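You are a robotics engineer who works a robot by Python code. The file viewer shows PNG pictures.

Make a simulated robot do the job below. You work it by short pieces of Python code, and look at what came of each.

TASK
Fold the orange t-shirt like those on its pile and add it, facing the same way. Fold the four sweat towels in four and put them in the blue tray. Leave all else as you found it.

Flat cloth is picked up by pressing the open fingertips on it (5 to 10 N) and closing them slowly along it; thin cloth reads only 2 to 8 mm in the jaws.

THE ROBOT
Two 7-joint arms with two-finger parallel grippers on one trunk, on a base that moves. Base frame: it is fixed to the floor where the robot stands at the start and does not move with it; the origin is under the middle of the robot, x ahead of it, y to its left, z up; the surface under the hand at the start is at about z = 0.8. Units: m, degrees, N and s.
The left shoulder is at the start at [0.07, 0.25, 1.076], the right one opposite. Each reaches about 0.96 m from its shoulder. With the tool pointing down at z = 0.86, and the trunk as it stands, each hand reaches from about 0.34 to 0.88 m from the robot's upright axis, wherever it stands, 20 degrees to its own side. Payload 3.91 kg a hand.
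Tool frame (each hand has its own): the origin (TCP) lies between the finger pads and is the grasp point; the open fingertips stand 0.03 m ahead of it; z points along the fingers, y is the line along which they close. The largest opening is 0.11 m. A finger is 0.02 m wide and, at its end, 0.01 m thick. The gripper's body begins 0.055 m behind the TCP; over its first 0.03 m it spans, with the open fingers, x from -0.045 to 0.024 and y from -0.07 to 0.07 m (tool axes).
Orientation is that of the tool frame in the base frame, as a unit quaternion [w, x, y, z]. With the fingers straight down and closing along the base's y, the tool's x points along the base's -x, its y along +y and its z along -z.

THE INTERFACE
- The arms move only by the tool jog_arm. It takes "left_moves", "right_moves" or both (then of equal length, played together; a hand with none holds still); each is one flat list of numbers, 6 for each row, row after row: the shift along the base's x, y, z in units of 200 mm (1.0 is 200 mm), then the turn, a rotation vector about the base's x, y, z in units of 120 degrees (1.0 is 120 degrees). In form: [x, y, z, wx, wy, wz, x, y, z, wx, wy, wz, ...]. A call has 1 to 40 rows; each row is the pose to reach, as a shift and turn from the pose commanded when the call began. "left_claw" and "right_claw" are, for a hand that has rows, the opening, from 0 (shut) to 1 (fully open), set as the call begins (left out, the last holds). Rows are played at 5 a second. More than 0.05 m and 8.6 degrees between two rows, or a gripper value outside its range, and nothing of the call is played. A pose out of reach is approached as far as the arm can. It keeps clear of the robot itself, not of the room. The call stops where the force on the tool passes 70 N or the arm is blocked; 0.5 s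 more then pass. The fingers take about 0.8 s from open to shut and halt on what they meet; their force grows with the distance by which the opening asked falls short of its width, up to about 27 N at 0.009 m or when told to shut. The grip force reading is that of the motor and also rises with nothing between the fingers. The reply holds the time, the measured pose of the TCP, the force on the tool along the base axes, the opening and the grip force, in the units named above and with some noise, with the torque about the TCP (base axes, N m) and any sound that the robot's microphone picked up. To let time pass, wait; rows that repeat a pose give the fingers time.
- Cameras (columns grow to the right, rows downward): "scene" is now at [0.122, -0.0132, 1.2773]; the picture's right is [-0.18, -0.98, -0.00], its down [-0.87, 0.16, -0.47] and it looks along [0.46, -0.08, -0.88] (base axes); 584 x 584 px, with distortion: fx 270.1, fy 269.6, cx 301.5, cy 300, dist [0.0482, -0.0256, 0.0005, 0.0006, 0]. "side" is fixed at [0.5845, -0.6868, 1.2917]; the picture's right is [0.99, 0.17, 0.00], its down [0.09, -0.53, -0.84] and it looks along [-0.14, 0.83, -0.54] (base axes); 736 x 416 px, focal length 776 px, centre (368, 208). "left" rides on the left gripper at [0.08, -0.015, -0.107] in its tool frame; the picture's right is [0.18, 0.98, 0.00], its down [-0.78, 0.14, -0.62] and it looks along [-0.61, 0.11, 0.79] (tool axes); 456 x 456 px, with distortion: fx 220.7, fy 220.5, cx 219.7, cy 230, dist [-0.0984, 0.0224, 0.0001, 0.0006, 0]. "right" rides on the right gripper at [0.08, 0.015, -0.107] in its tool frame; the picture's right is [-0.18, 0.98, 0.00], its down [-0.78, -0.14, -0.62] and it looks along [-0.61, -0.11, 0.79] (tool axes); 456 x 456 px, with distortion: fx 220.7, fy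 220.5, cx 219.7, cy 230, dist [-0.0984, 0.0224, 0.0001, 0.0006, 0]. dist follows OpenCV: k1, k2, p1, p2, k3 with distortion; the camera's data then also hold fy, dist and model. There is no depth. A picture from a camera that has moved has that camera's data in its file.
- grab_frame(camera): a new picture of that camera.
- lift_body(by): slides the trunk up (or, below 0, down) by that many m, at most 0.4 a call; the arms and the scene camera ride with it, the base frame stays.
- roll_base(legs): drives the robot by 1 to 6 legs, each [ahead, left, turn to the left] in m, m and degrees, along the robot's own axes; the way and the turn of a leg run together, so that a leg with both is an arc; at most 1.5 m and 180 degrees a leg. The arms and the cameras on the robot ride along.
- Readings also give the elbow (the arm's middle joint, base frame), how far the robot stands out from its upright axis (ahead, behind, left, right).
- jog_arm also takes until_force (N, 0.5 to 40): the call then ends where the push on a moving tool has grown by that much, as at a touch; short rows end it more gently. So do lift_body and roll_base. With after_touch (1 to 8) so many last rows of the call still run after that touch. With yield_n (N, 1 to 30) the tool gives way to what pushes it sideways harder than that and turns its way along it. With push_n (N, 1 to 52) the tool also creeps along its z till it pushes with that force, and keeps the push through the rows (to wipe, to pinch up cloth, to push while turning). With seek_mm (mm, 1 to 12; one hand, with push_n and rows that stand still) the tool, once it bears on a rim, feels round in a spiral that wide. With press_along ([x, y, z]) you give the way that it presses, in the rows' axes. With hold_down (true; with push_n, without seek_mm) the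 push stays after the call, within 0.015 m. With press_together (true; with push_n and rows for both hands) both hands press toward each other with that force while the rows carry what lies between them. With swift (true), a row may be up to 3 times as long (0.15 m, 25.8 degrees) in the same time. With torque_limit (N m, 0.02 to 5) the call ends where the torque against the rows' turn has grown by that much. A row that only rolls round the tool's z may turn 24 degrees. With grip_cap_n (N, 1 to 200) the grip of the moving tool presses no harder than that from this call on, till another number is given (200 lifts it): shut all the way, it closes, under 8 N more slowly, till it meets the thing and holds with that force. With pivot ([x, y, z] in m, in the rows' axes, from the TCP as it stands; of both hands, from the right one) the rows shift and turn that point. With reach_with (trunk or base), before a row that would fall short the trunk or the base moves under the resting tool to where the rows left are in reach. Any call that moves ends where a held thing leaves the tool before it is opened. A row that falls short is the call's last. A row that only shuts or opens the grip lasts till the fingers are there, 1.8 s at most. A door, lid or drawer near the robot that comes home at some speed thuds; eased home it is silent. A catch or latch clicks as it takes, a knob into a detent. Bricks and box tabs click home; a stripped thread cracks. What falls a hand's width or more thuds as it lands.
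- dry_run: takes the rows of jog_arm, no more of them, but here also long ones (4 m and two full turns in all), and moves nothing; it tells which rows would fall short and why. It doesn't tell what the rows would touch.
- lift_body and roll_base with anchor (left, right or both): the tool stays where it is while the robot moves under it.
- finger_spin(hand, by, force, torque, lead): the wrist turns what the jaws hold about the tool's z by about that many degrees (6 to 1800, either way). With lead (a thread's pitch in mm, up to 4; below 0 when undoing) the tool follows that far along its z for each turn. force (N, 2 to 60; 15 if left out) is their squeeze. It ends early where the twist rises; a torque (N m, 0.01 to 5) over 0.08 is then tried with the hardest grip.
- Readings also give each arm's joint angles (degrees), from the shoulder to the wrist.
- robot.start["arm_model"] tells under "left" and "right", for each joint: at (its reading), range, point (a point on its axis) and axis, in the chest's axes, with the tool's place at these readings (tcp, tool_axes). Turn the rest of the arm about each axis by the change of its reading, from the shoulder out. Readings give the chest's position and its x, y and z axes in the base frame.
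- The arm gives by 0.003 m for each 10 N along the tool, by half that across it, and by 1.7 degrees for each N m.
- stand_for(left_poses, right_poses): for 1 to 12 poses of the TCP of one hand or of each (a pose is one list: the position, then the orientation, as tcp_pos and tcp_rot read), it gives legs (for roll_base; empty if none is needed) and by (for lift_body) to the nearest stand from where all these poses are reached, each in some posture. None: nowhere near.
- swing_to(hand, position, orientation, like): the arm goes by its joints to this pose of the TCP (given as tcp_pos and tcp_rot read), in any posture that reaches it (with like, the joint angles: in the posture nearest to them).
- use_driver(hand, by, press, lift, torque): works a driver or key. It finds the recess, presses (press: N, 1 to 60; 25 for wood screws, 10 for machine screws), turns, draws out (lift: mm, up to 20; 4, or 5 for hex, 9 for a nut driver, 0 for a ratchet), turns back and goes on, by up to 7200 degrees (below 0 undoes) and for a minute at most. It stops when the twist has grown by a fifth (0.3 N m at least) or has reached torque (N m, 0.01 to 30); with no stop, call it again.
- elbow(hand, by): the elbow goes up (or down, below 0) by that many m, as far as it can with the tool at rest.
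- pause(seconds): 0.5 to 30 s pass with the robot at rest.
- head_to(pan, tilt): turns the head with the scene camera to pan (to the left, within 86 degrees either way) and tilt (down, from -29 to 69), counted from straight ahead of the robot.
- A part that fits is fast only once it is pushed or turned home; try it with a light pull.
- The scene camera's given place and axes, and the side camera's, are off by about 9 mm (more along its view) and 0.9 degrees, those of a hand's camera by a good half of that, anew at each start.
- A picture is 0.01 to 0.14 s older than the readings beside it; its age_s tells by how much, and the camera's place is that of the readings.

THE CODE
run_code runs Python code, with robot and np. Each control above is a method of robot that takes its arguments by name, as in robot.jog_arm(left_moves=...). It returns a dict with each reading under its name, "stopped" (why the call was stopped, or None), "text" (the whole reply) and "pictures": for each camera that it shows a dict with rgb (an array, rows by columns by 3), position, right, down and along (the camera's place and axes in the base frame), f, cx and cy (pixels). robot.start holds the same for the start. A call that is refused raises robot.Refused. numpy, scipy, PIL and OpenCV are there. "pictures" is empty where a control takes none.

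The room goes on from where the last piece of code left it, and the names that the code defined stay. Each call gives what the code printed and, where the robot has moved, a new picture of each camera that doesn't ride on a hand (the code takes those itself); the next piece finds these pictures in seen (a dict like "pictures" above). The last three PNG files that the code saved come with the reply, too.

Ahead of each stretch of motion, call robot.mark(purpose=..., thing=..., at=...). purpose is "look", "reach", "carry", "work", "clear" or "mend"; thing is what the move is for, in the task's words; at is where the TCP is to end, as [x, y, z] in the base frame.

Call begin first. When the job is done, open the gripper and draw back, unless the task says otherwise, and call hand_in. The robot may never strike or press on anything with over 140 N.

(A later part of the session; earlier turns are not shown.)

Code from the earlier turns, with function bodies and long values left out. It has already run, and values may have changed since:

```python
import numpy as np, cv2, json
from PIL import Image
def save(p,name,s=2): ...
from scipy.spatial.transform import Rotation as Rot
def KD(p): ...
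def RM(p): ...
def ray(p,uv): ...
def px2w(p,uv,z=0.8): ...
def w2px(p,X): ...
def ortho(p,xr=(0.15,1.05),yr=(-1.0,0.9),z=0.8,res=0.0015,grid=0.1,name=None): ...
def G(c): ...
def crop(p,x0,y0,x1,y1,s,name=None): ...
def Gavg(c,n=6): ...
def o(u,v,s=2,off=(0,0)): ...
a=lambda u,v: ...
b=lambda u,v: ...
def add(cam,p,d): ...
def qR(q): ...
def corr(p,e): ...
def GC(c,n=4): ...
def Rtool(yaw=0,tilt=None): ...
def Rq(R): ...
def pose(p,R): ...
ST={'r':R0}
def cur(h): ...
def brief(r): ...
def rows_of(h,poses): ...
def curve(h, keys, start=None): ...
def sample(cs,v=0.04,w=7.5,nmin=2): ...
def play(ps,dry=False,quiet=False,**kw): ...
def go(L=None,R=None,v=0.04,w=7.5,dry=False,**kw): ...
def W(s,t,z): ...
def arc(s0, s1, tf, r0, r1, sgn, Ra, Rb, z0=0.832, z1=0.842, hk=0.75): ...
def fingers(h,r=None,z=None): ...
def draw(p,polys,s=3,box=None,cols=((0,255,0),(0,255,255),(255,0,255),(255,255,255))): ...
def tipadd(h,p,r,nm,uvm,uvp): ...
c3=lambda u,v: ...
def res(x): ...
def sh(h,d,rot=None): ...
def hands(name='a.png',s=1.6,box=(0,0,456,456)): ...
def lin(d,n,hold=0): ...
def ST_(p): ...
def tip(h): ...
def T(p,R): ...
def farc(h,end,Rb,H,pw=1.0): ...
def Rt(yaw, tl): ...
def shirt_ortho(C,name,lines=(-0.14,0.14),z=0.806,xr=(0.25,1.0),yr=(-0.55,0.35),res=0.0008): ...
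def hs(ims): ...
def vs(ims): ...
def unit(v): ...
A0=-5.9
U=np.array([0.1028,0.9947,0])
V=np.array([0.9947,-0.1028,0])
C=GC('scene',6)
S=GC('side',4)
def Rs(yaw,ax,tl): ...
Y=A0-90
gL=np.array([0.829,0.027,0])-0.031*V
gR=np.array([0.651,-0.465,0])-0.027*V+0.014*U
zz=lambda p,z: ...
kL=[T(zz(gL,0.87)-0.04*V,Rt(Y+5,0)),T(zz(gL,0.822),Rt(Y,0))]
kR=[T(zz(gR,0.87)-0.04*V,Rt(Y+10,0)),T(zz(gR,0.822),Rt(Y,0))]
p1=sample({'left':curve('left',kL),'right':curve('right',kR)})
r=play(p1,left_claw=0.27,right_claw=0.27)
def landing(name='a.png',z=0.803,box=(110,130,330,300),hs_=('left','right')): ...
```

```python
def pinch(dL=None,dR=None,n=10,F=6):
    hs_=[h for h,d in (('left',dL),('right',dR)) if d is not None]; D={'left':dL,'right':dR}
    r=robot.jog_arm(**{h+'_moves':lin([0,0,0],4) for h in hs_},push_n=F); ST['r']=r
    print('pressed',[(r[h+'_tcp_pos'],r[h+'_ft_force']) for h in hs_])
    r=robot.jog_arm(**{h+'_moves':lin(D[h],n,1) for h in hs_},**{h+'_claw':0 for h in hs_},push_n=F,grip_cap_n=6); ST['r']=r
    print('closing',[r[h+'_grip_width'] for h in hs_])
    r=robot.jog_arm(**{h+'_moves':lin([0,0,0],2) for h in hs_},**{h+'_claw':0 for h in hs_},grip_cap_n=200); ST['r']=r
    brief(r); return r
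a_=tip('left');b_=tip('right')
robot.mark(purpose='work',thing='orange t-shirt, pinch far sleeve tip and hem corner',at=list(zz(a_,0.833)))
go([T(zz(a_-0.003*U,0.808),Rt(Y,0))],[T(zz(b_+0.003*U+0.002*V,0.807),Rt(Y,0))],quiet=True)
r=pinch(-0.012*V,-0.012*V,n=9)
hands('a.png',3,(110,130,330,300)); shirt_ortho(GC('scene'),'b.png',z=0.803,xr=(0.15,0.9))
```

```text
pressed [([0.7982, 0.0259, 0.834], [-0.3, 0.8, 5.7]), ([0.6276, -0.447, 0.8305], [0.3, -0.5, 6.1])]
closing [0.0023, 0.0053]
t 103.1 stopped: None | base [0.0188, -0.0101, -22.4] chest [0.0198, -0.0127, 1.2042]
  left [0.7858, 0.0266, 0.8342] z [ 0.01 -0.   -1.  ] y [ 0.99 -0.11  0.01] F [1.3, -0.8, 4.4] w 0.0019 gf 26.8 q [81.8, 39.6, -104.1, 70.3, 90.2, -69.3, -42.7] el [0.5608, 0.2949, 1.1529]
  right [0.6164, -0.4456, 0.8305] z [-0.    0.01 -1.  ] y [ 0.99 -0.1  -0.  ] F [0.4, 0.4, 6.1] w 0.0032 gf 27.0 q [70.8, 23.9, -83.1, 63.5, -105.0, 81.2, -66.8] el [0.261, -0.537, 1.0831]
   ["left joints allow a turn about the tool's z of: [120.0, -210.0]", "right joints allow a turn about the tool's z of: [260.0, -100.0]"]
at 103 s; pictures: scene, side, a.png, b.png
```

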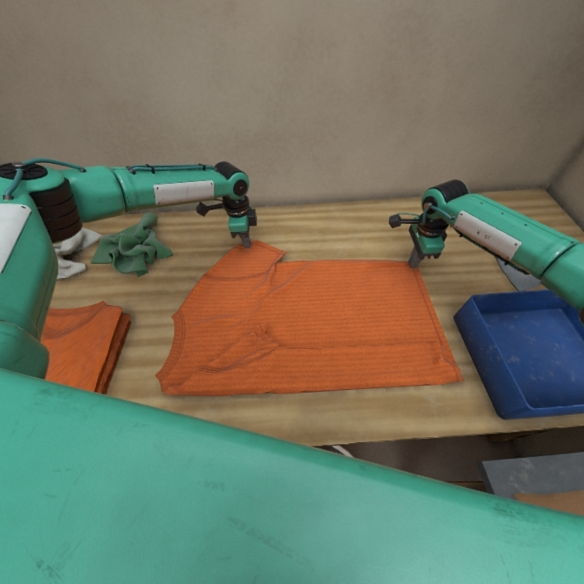

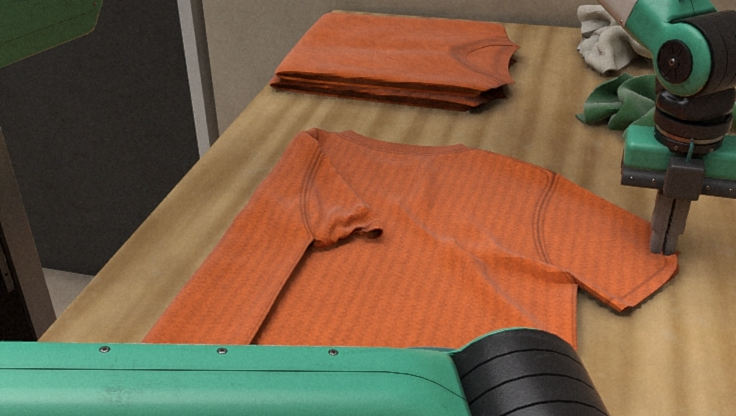

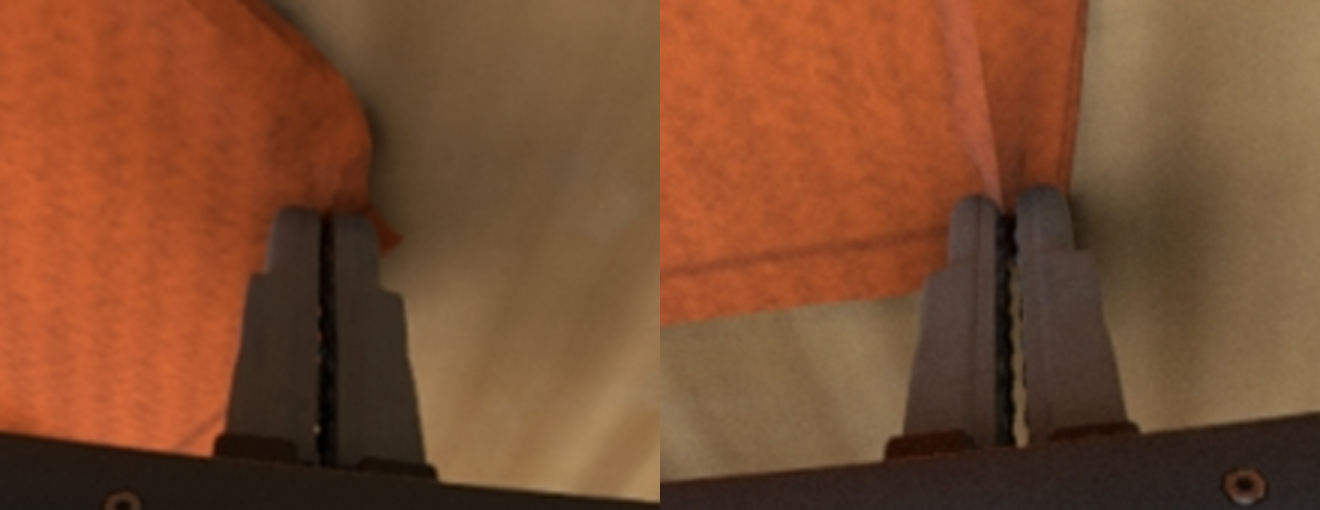

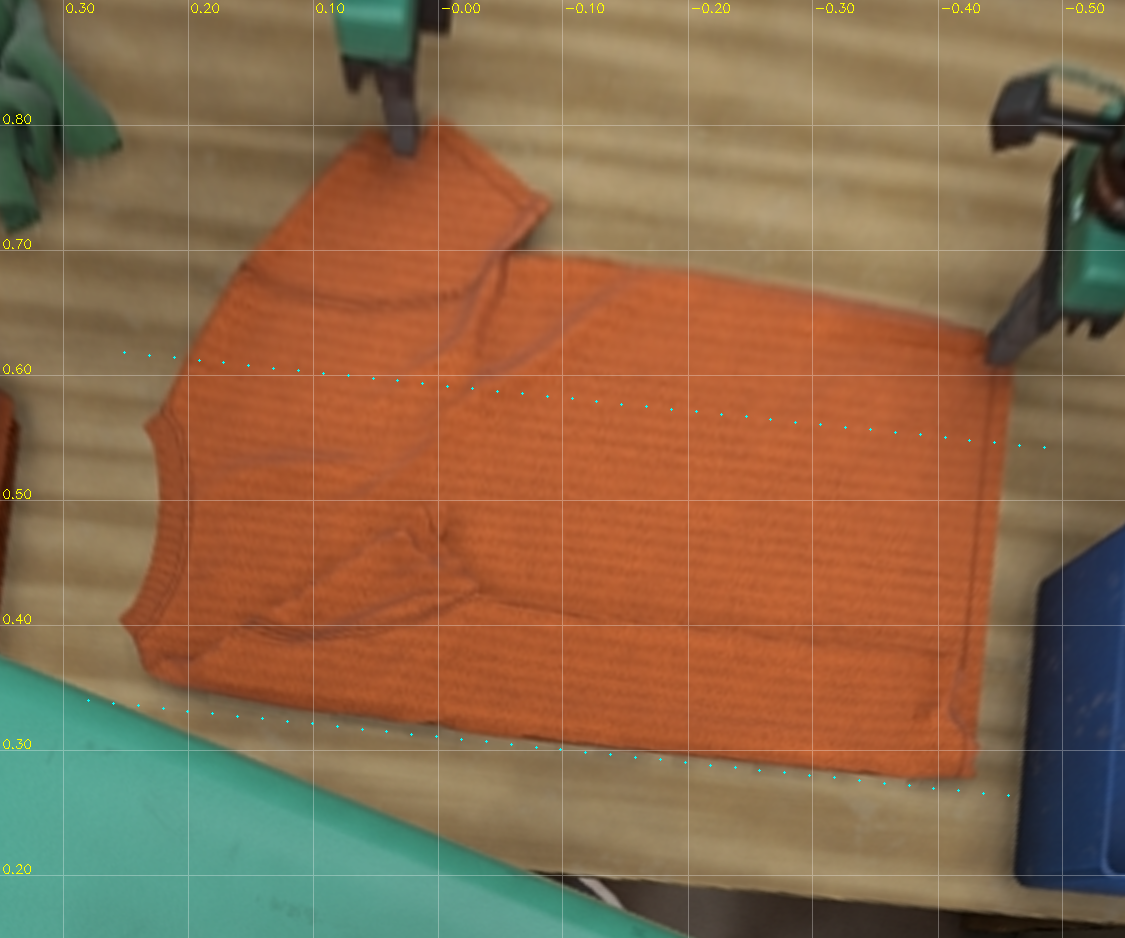

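```python
print(ST_(tip('left')),ST_(tip('right')))
fL=[T(W(0.521,0.325,0.835),Rs(Y,U,0)),T(W(0.521,0.25,0.915),Rs(Y,U,0)),T(W(0.518,0.13,0.94),Rs(Y,U,-2)),T(W(0.516,0.025,0.888),Rs(Y,U,-4)),T(W(0.515,-0.018,0.823),Rs(Y,U,-6))]
fR=[T(W(0.016,0.207,0.813),Rs(Y,U,0)),T(W(0.016,0.183,0.838),Rs(Y,U,-10)),T(W(0.016,0.147,0.848),Rs(Y,U,-20)),T(W(0.016,0.113,0.835),Rs(Y,U,-30)),T(W(0.016,0.097,0.817),Rs(Y,U,-35))]
robot.mark(purpose='work',thing='orange t-shirt, fold the far side in',at=list(fL[-1][0]))
r=go(fL,fR,v=0.026,w=6)
hands('a.png'); shirt_ortho(GC('scene'),'b.png',z=0.807,xr=(0.15,0.9))
```

```text
(0.5040882711928822, 0.32989122928115905) (0.017218604893173804, 0.2096641714684323)
t 107.8 stopped: None | base [0.0188, -0.0101, -22.4] chest [0.0199, -0.0127, 1.2056]
  left [0.438, 0.0739, 0.8497] z [ 0.09 -0.   -1.  ] y [ 0.99 -0.1   0.09] F [0.3, -0.4, 0.2] w 0.0019 gf 27.1 q [80.2, 58.1, -114.7, 137.8, 55.5, -74.1, 13.6] el [0.5082, 0.4139, 1.158]
  right [0.4861, -0.4332, 0.8385] z [ 0.57 -0.06 -0.82] y [ 0.82 -0.08  0.57] F [0.4, -0.6, -0.1] w 0.0027 gf 27.5 q [57.5, 51.7, -82.9, 111.5, -144.2, 57.1, -34.7] el [0.081, -0.6341, 1.0662]
   ["left joints allow a turn about the tool's z of: [200.0, -170.0]", "right joints allow a turn about the tool's z of: [260.0, -180.0]"]
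at 108 s; pictures: scene, side, a.png, b.png
```

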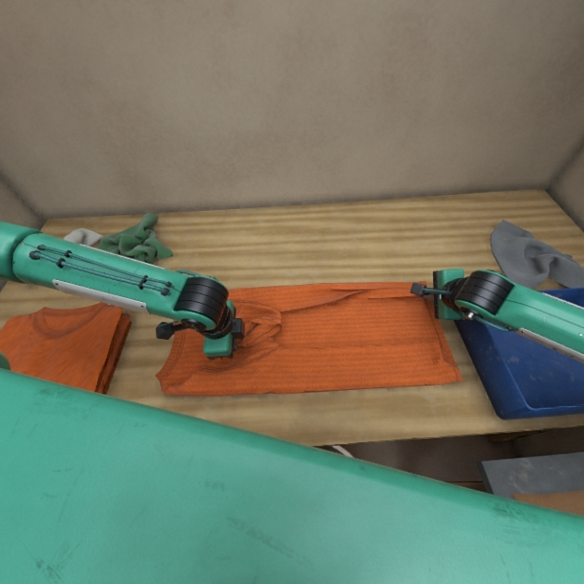

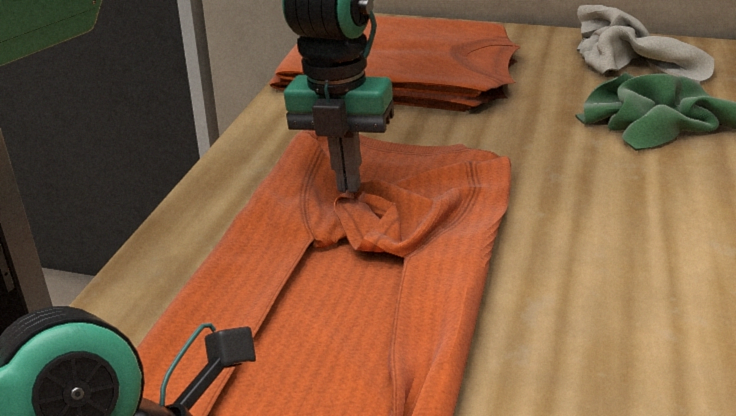

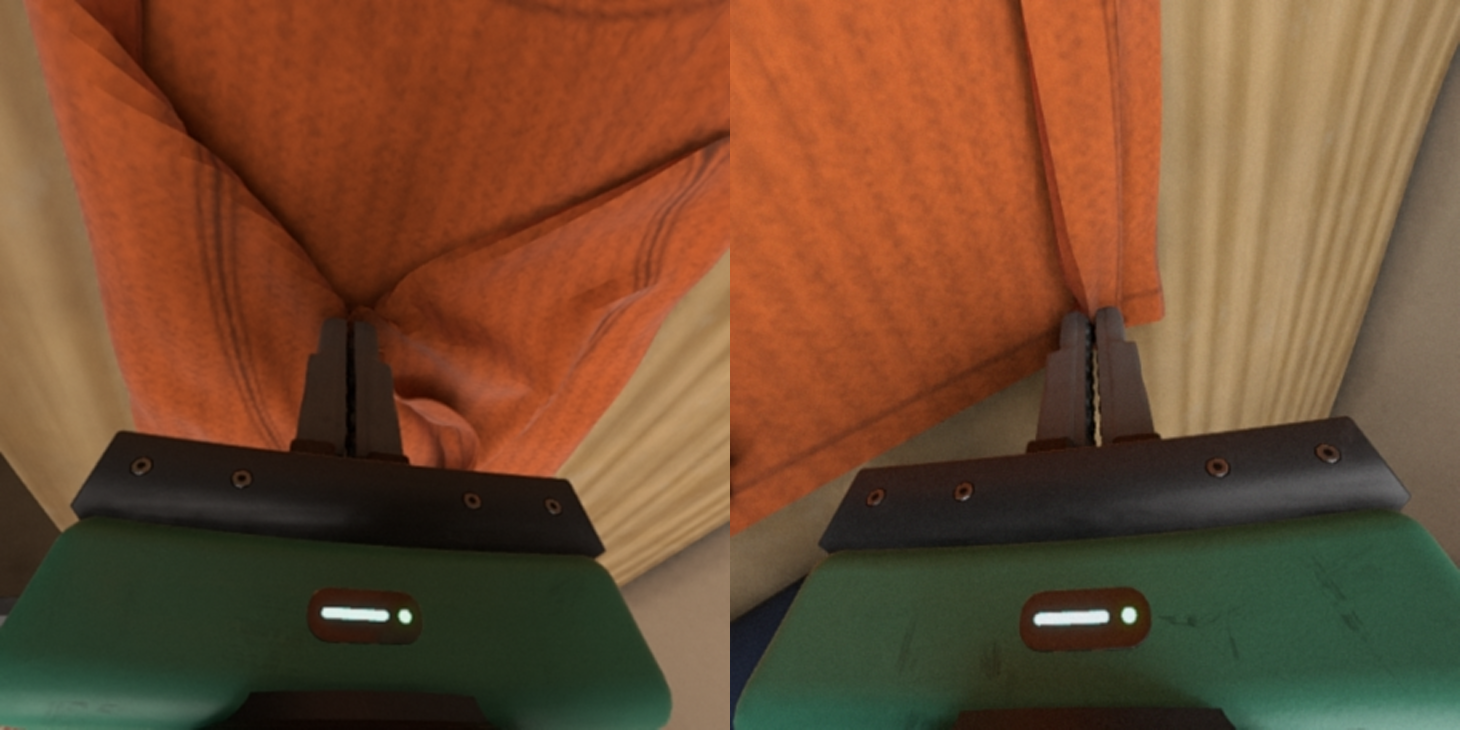

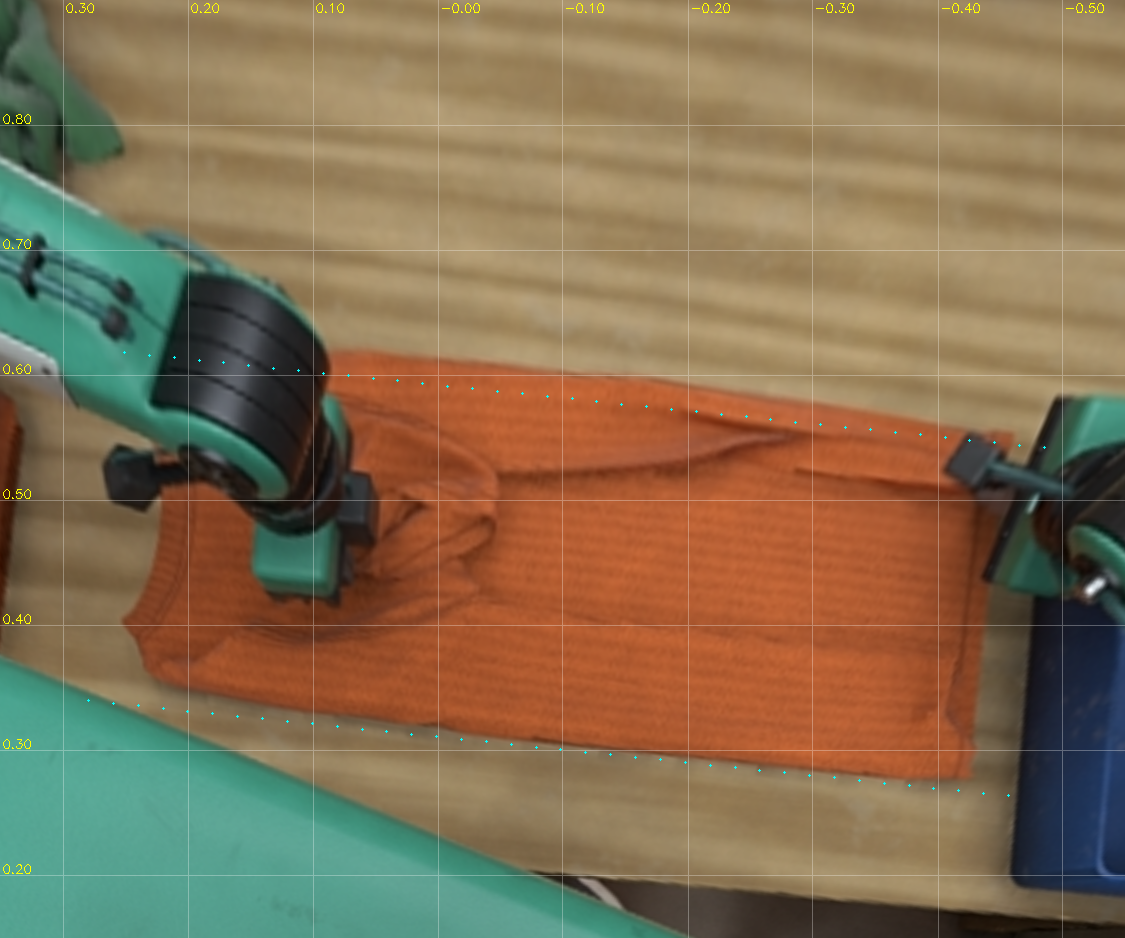

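```python
S=GC('side'); print([np.round(ST_(p),3) for p in px2w(S,[(510,158),(505,210),(487,280),(456,412),(305,131),(250,200),(160,318)],0.807)])
fL=[T(W(0.523,-0.046,0.823),Rs(Y,U,-2))]
fR=[T(W(0.014,0.084,0.819),Rs(Y,U,-38))]
rr_=go(fL,fR,v=0.012,dry=True)
r=go(fL,fR,v=0.012)
hands('a.png'); shirt_ortho(GC('scene'),'b.png',z=0.807,xr=(0.15,0.9))
```

```text
[array([0.657, 0.148]), array([0.533, 0.156]), array([0.399, 0.154]), array([0.22 , 0.153]), array([ 0.665, -0.131]), array([ 0.481, -0.135]), array([ 0.264, -0.137])]
DRY 5 every row is in reach
t 109.7 stopped: None | base [0.0188, -0.0101, -22.4] chest [0.0196, -0.0126, 1.2056]
  left [0.4127, 0.0837, 0.8528] z [ 0.04 -0.   -1.  ] y [ 0.99 -0.1   0.04] F [0.5, -0.4, -0.1] w 0.0019 gf 27.4 q [79.4, 59.7, -114.9, 140.5, 56.9, -74.2, 13.8] el [0.5009, 0.4242, 1.1568]
  right [0.4727, -0.4342, 0.8427] z [ 0.61 -0.07 -0.79] y [ 0.78 -0.08  0.62] F [0.5, -0.5, 0.1] w 0.0027 gf 26.7 q [55.5, 54.1, -82.3, 114.7, -149.2, 55.7, -31.9] el [0.0633, -0.638, 1.0649]
   ["left joints allow a turn about the tool's z of: [200.0, -170.0]", "right joints allow a turn about the tool's z of: [260.0, -190.0]"]
at 110 s; pictures: scene, side, a.png, b.png
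```

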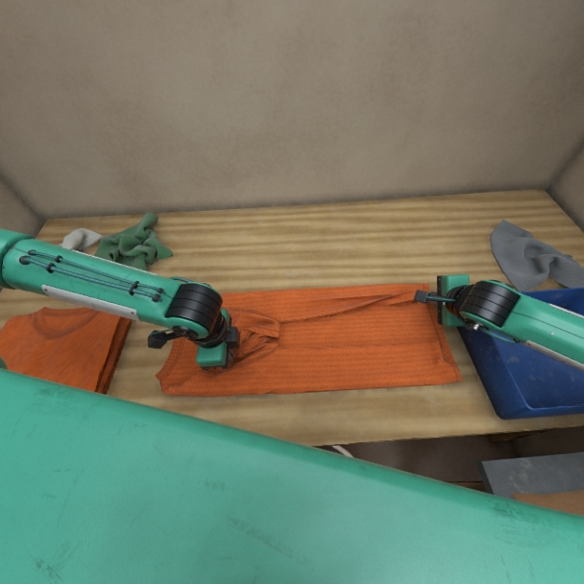

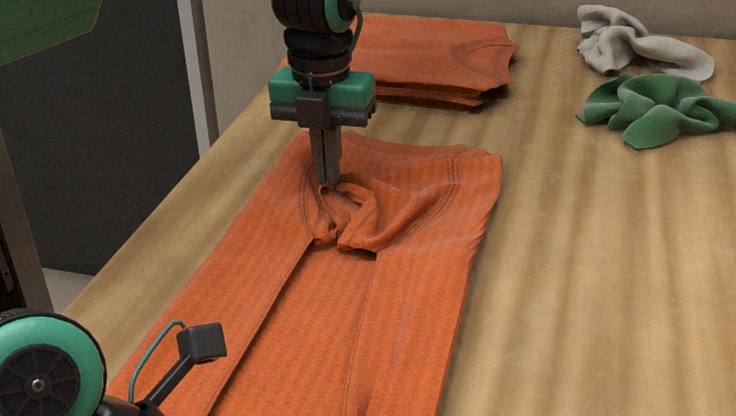

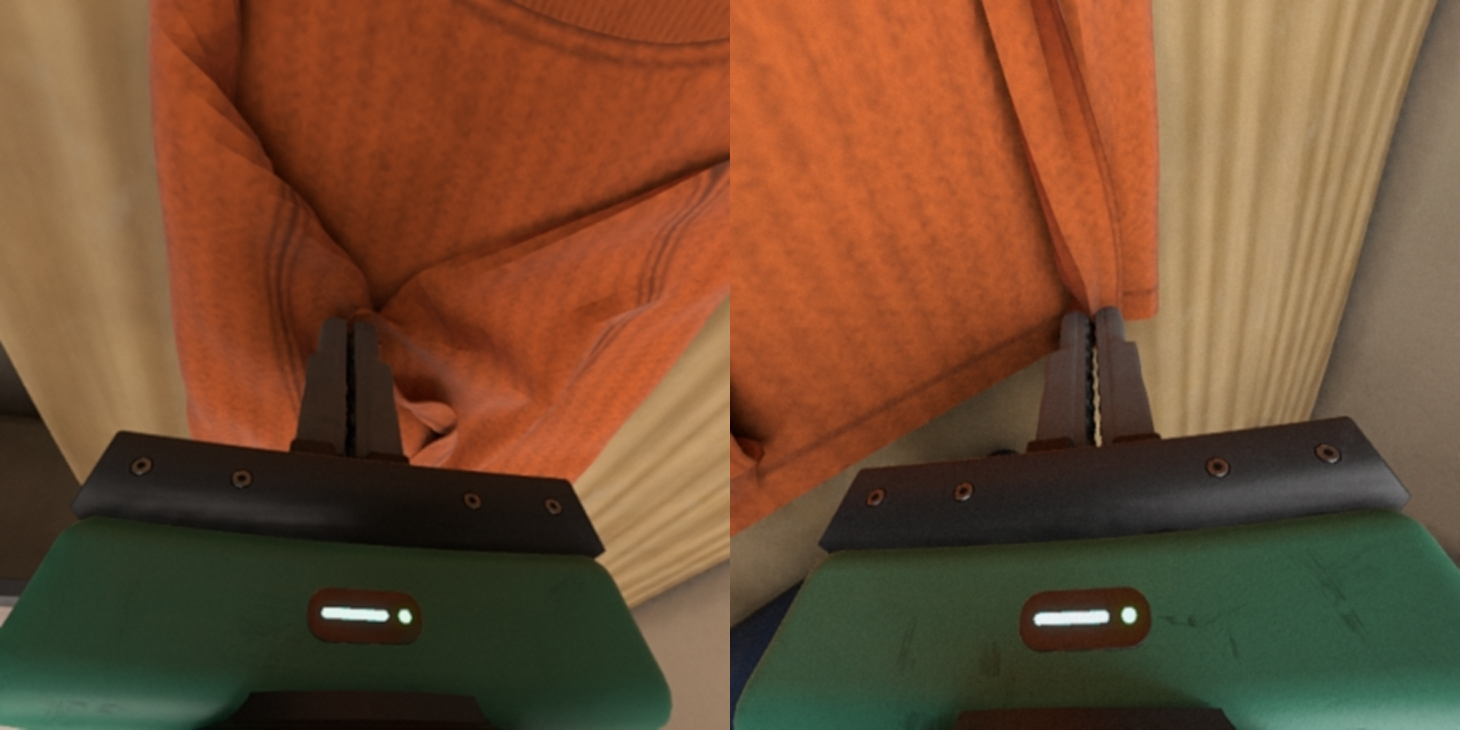

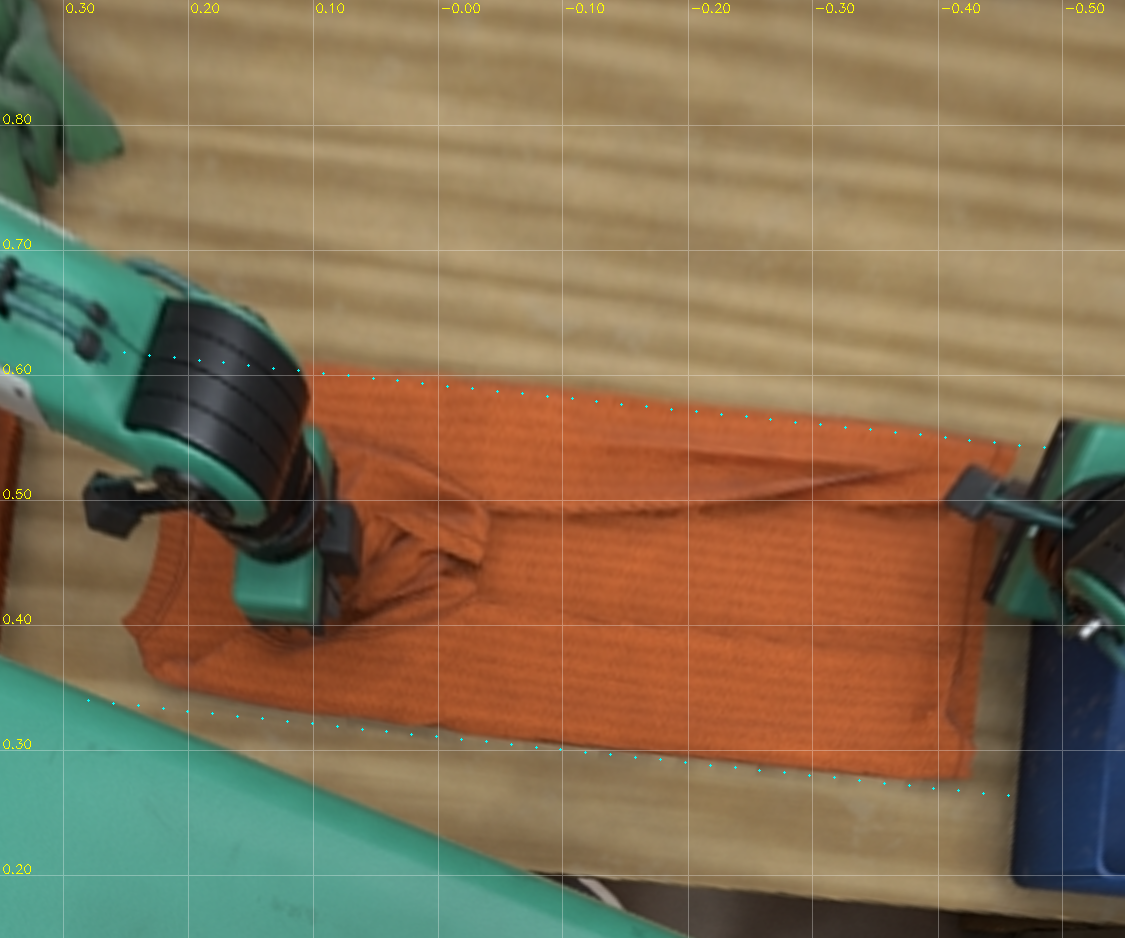

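```python
robot.mark(purpose='clear',thing='orange t-shirt, far flap',at=[0.50,-0.1,0.95])
a_=tip('left');b_=tip('right')
kL=[T(a_+[0,0,0.004],Rs(Y,U,-2)),T(a_+[-0.004,0,0.03],Rs(Y,U,0)),T(a_+[0.05,-0.06,0.10],Rs(Y,U,0))]
kR=[T(b_+[-0.003,0.001,0.003],Rs(Y,U,-38)),T(b_+[-0.028,0.008,0.022],Rs(Y,U,-32)),T(b_+[-0.07,0.03,0.10],Rs(Y,U,-5))]
ps=sample({'left':curve('left',kL),'right':curve('right',kR)},v=0.02,w=6)
for h in ps: ps[h]=[cur(h)]*2+ps[h]
r=play(ps,left_claw=0.3,right_claw=0.3)
hands('a.png'); shirt_ortho(GC('scene'),'b.png',z=0.807,xr=(0.15,0.75))
```

```text
t 114.3 stopped: None | base [0.0188, -0.0101, -22.4] chest [0.0199, -0.0128, 1.2067]
  left [0.4639, 0.0243, 0.9521] z [-0.  0. -1.] y [ 0.99 -0.11 -0.  ] F [0.2, 0.0, -0.5] w 0.0328 gf 0.0 q [91.6, 53.3, -104.1, 134.3, 81.7, -80.3, 7.7] el [0.5299, 0.383, 1.208]
  right [0.4187, -0.4059, 0.949] z [ 0.09 -0.01 -1.  ] y [ 0.99 -0.1   0.09] F [-0.1, -0.4, -0.4] w 0.0328 gf 0.0 q [72.7, 50.4, -79.8, 116.9, -105.2, 88.7, -41.2] el [0.1159, -0.642, 1.1289]
   ["left joints allow a turn about the tool's z of: [180.0, -160.0]", "right joints allow a turn about the tool's z of: [220.0, -130.0]"]
at 114 s; pictures: scene, side, a.png, b.png
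```

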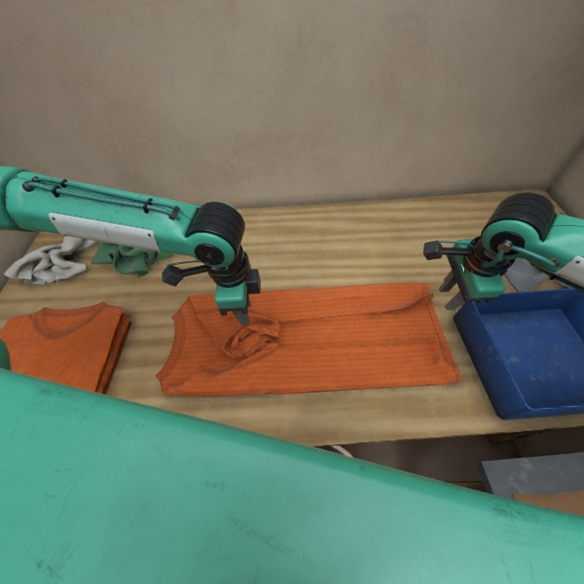

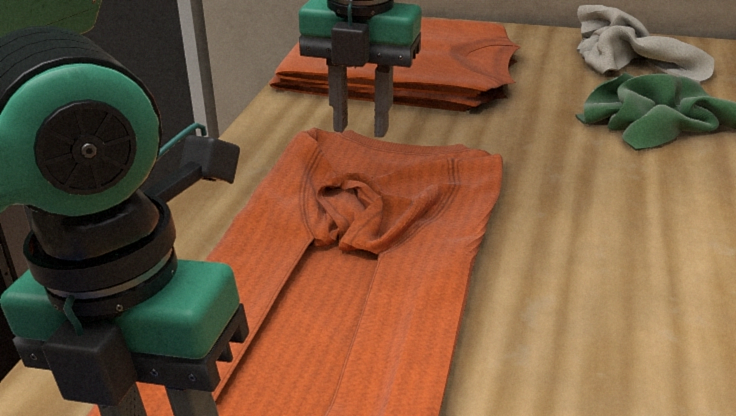

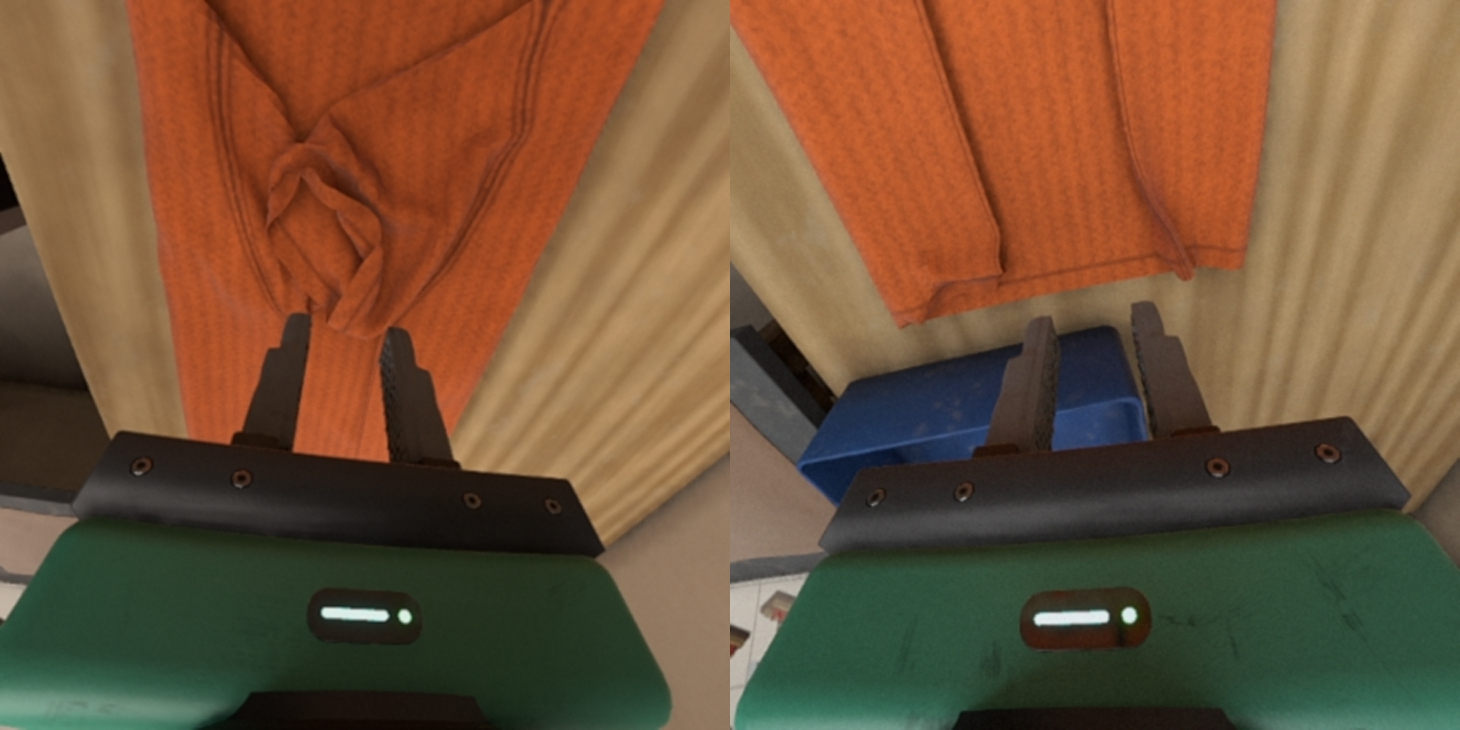

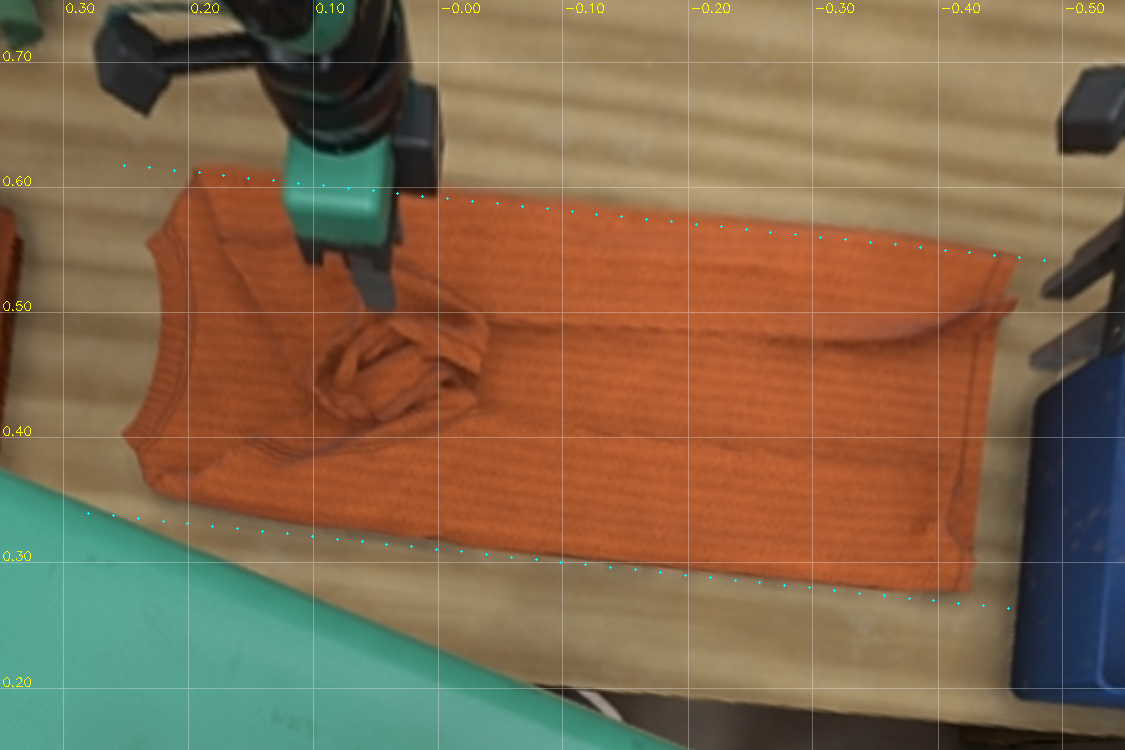

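```python
S=GC('side',8);Lp=GC('left',8)
Image.fromarray(hs([crop(S,290,150,450,280,5),crop(Lp,130,60,290,230,4)])).save('a.png')
ims=[]
for z in (0.815,0.828):
    ims.append(hs([ortho(p,xr=(0.36,0.56),yr=(-0.08,0.14),z=z,res=0.0005,grid=0.05) for p in (S,Lp,GC('scene',6))]))
Image.fromarray(vs(ims)).save('b.png')
```

```text
at 114 s; pictures: a.png, b.png
```

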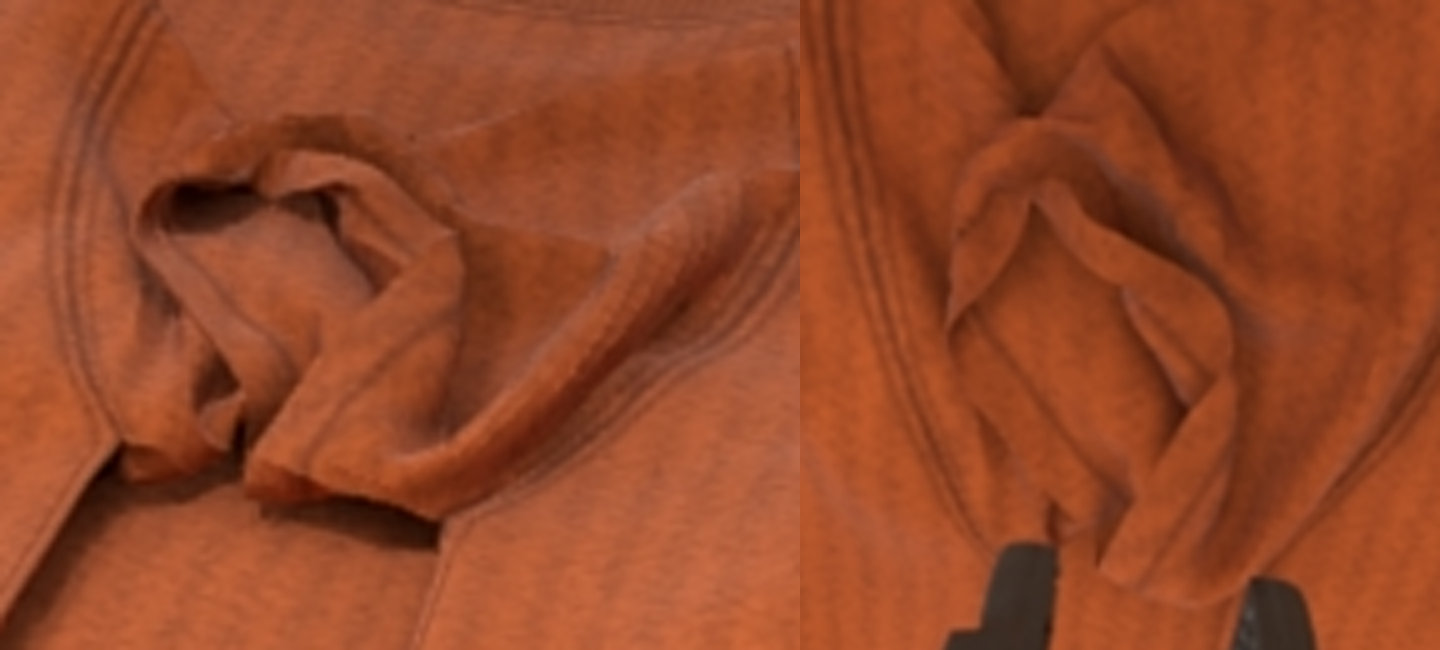

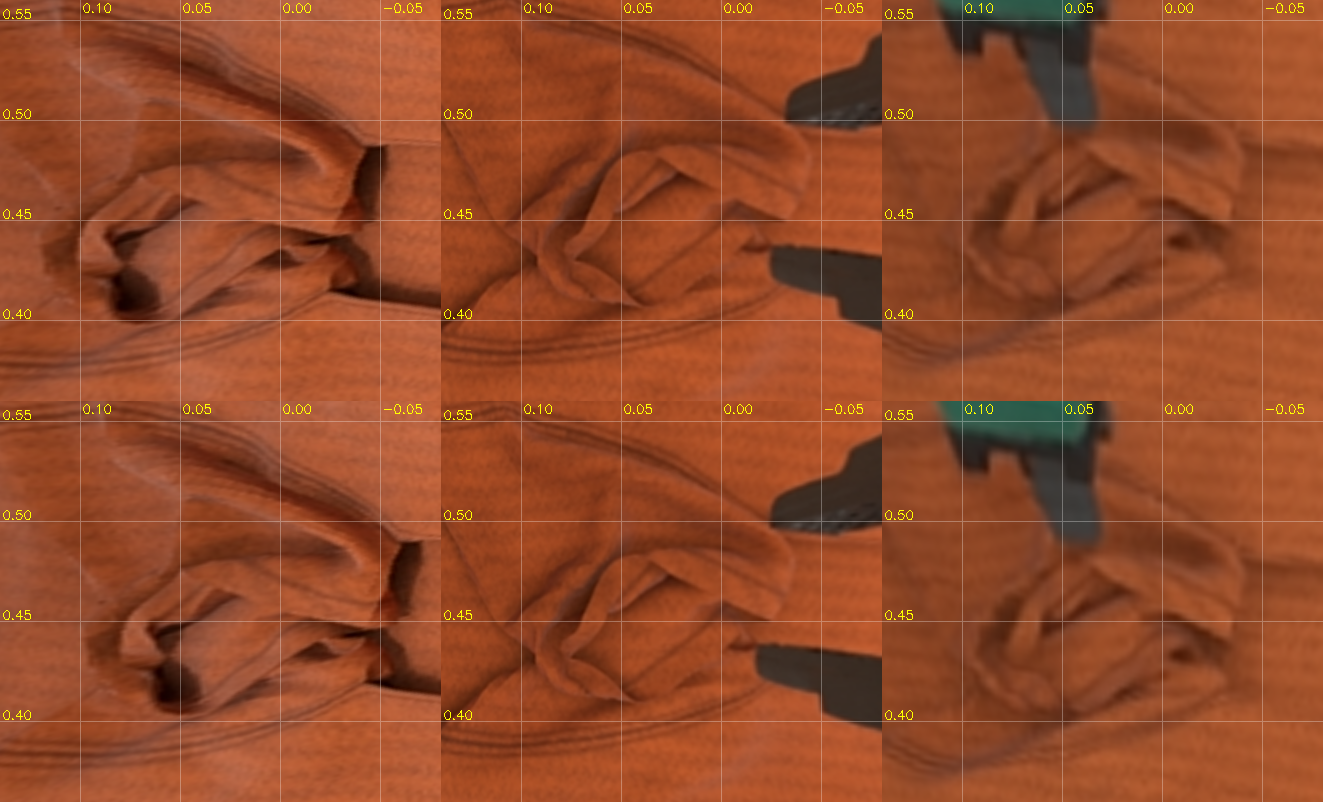

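```python
robot.mark(purpose='mend',thing='orange t-shirt, lay the gaping far cuff flat',at=[0.42,0.022,0.85])
go([T([0.477,0.033,0.85],Rt(Y,0)),T([0.478,0.034,0.8175],Rt(Y,0))],v=0.03,quiet=True)
r=robot.jog_arm(left_moves=lin([0,0,0],3),left_claw=0,grip_cap_n=12); ST['r']=r; brief(r)
l1=crop(Gavg('left'),110,100,330,300,3)
if r['left_grip_width']>0.0008:
    go([T([0.455,0.03,0.83],Rt(Y,0)),T([0.418,0.021,0.819],Rt(Y,0))],v=0.015)
Image.fromarray(np.hstack([l1,crop(Gavg('left'),110,100,330,300,3)])).save('a.png')
crop(Gavg('side'),230,110,530,320,4,'b.png')
```

```text
t 118.5 stopped: None | base [0.0188, -0.0101, -22.4] chest [0.0199, -0.0128, 1.2067]
  left [0.4781, 0.0344, 0.8482] z [-0. -0. -1.] y [ 0.99 -0.1  -0.  ] F [0.1, -0.3, -0.3] w 0.0023 gf 12.3 q [81.8, 52.6, -111.2, 127.5, 68.3, -71.4, 5.8] el [0.5282, 0.381, 1.1622]
  right [0.4186, -0.4059, 0.949] z [ 0.09 -0.01 -1.  ] y [ 0.99 -0.1   0.09] F [0.3, -0.6, 0.0] w 0.0328 gf 0.1 q [72.7, 50.4, -79.8, 116.9, -105.2, 88.7, -41.2] el [0.1159, -0.642, 1.1289]
   ["left joints allow a turn about the tool's z of: [180.0, -170.0]"]
t 120.4 stopped: None | base [0.0188, -0.0101, -22.4] chest [0.0199, -0.0128, 1.2067]
  left [0.418, 0.0213, 0.8491] z [ 0. -0. -1.] y [ 0.99 -0.11  0.  ] F [0.9, -0.2, 0.1] w 0.0023 gf 12.1 q [78.8, 48.5, -111.2, 134.2, 63.0, -74.7, 16.8] el [0.5379, 0.3561, 1.1452]
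  right [0.4187, -0.4059, 0.949] z [ 0.09 -0.01 -1.  ] y [ 0.99 -0.1   0.09] F [0.1, -0.5, 0.1] w 0.0328 gf 0.0 q [72.7, 50.4, -79.8, 116.9, -105.2, 88.7, -41.2] el [0.1159, -0.642, 1.1289]
   ["left joints allow a turn about the tool's z of: [200.0, -160.0]"]
at 121 s; pictures: scene, side, a.png, b.png
```

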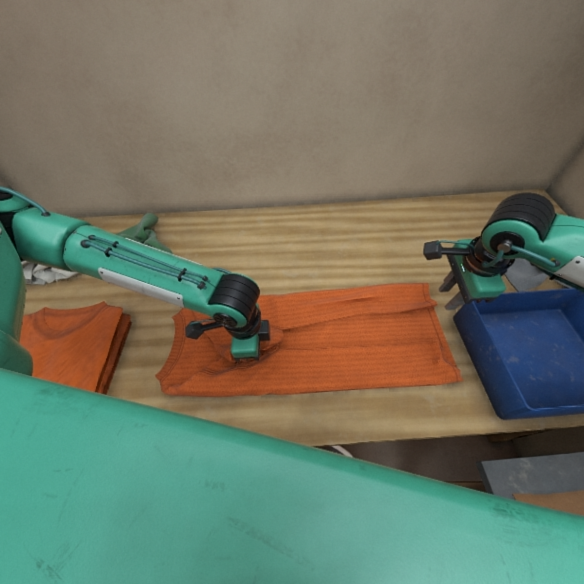

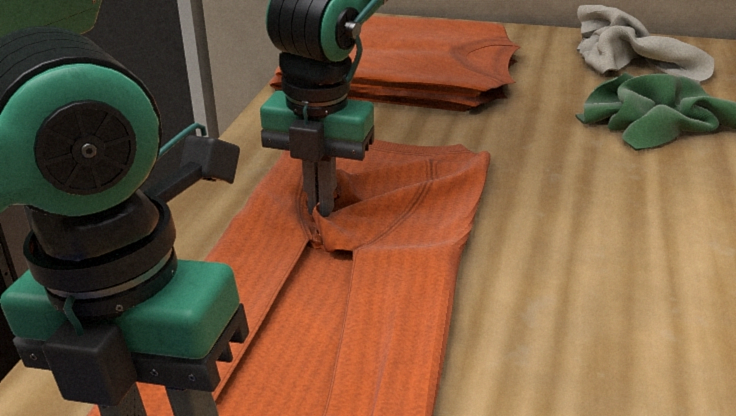

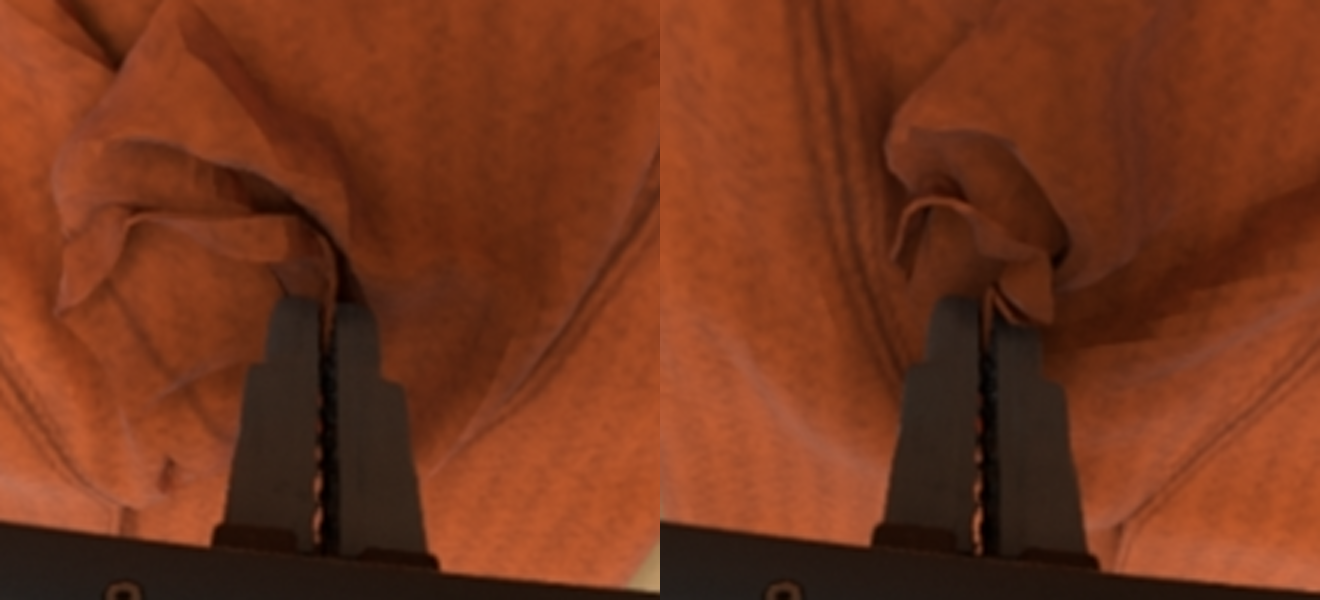

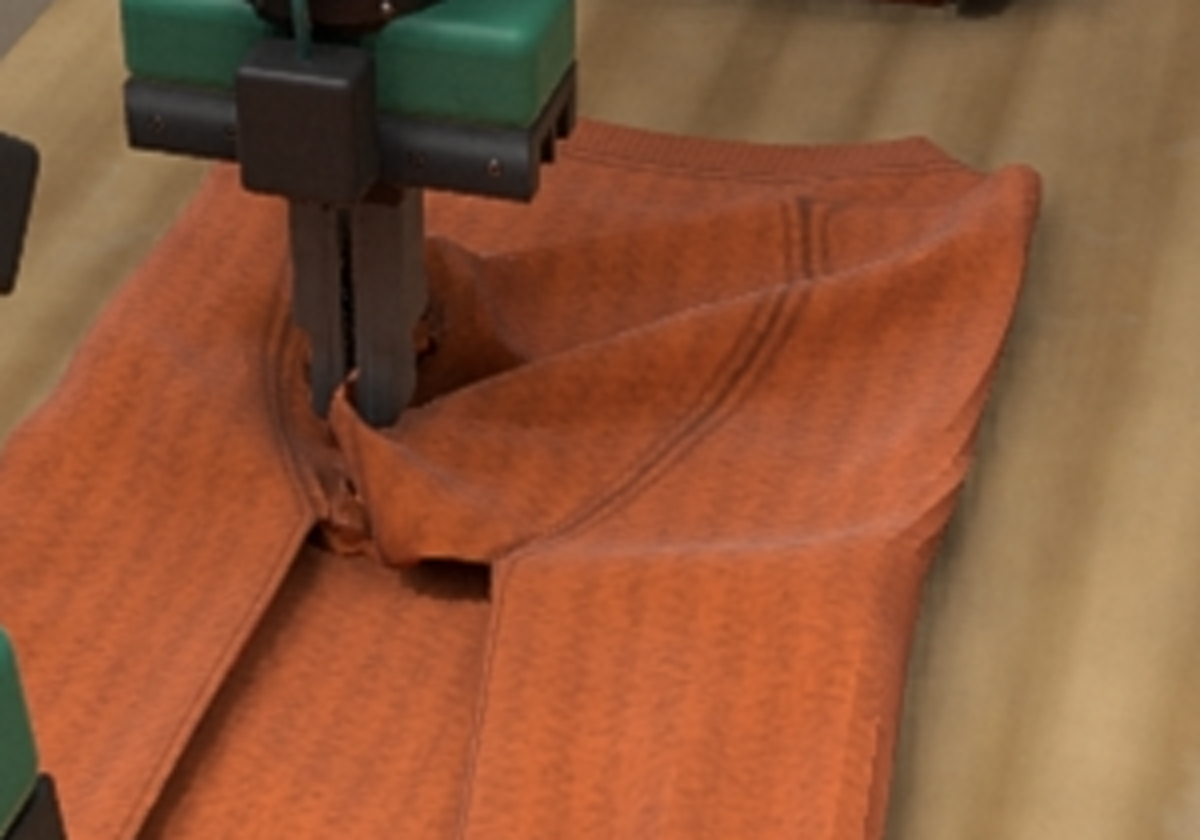

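```python
robot.mark(purpose='reach',thing='orange t-shirt, far hem corner',at=[0.52,-0.25,0.95])
a_=tip('left')
kL=[T(a_+[0,0,0.003],Rt(Y,0)),T(a_+[0,-0.005,0.035],Rt(Y,0)),T([0.48,-0.12,0.91],Rt(Y,0)),T([0.52,-0.26,0.92],Rt(Y,0))]
ps=sample({'left':curve('left',kL)},v=0.035,w=6); ps['left']=[cur('left')]+ps['left']
r=play(ps,left_claw=0.3)
hands('a.png'); shirt_ortho(GC('scene'),'b.png',z=0.807,xr=(0.15,0.75))
Rp=GC('right',6);Lp=GC('left',6)
Image.fromarray(hs([ortho(p,xr=(0.24,0.6),yr=(-0.5,-0.28),z=0.805,res=0.0005,grid=0.05) for p in (Rp,Lp)])).save('c.png')
```

```text
t 128.8 stopped: None | base [0.0188, -0.0101, -22.4] chest [0.0201, -0.0135, 1.2061]
  left [0.5198, -0.261, 0.9494] z [-0.01  0.01 -1.  ] y [ 1.   -0.1  -0.01] F [0.1, 0.0, -0.4] w 0.0334 gf 0.0 q [88.0, 12.0, -97.2, 90.3, 88.3, -82.7, 5.0] el [0.5669, 0.1031, 1.189]
  right [0.4184, -0.4059, 0.9489] z [ 0.09 -0.01 -1.  ] y [ 0.99 -0.1   0.09] F [0.4, -0.5, -0.1] w 0.0328 gf 0.1 q [73.3, 50.5, -80.5, 117.0, -105.0, 88.3, -40.9] el [0.1171, -0.6421, 1.131]
   ["left joints allow a turn about the tool's z of: [170.0, -170.0]"]
at 129 s; pictures: scene, side, a.png, b.png, c.png
```

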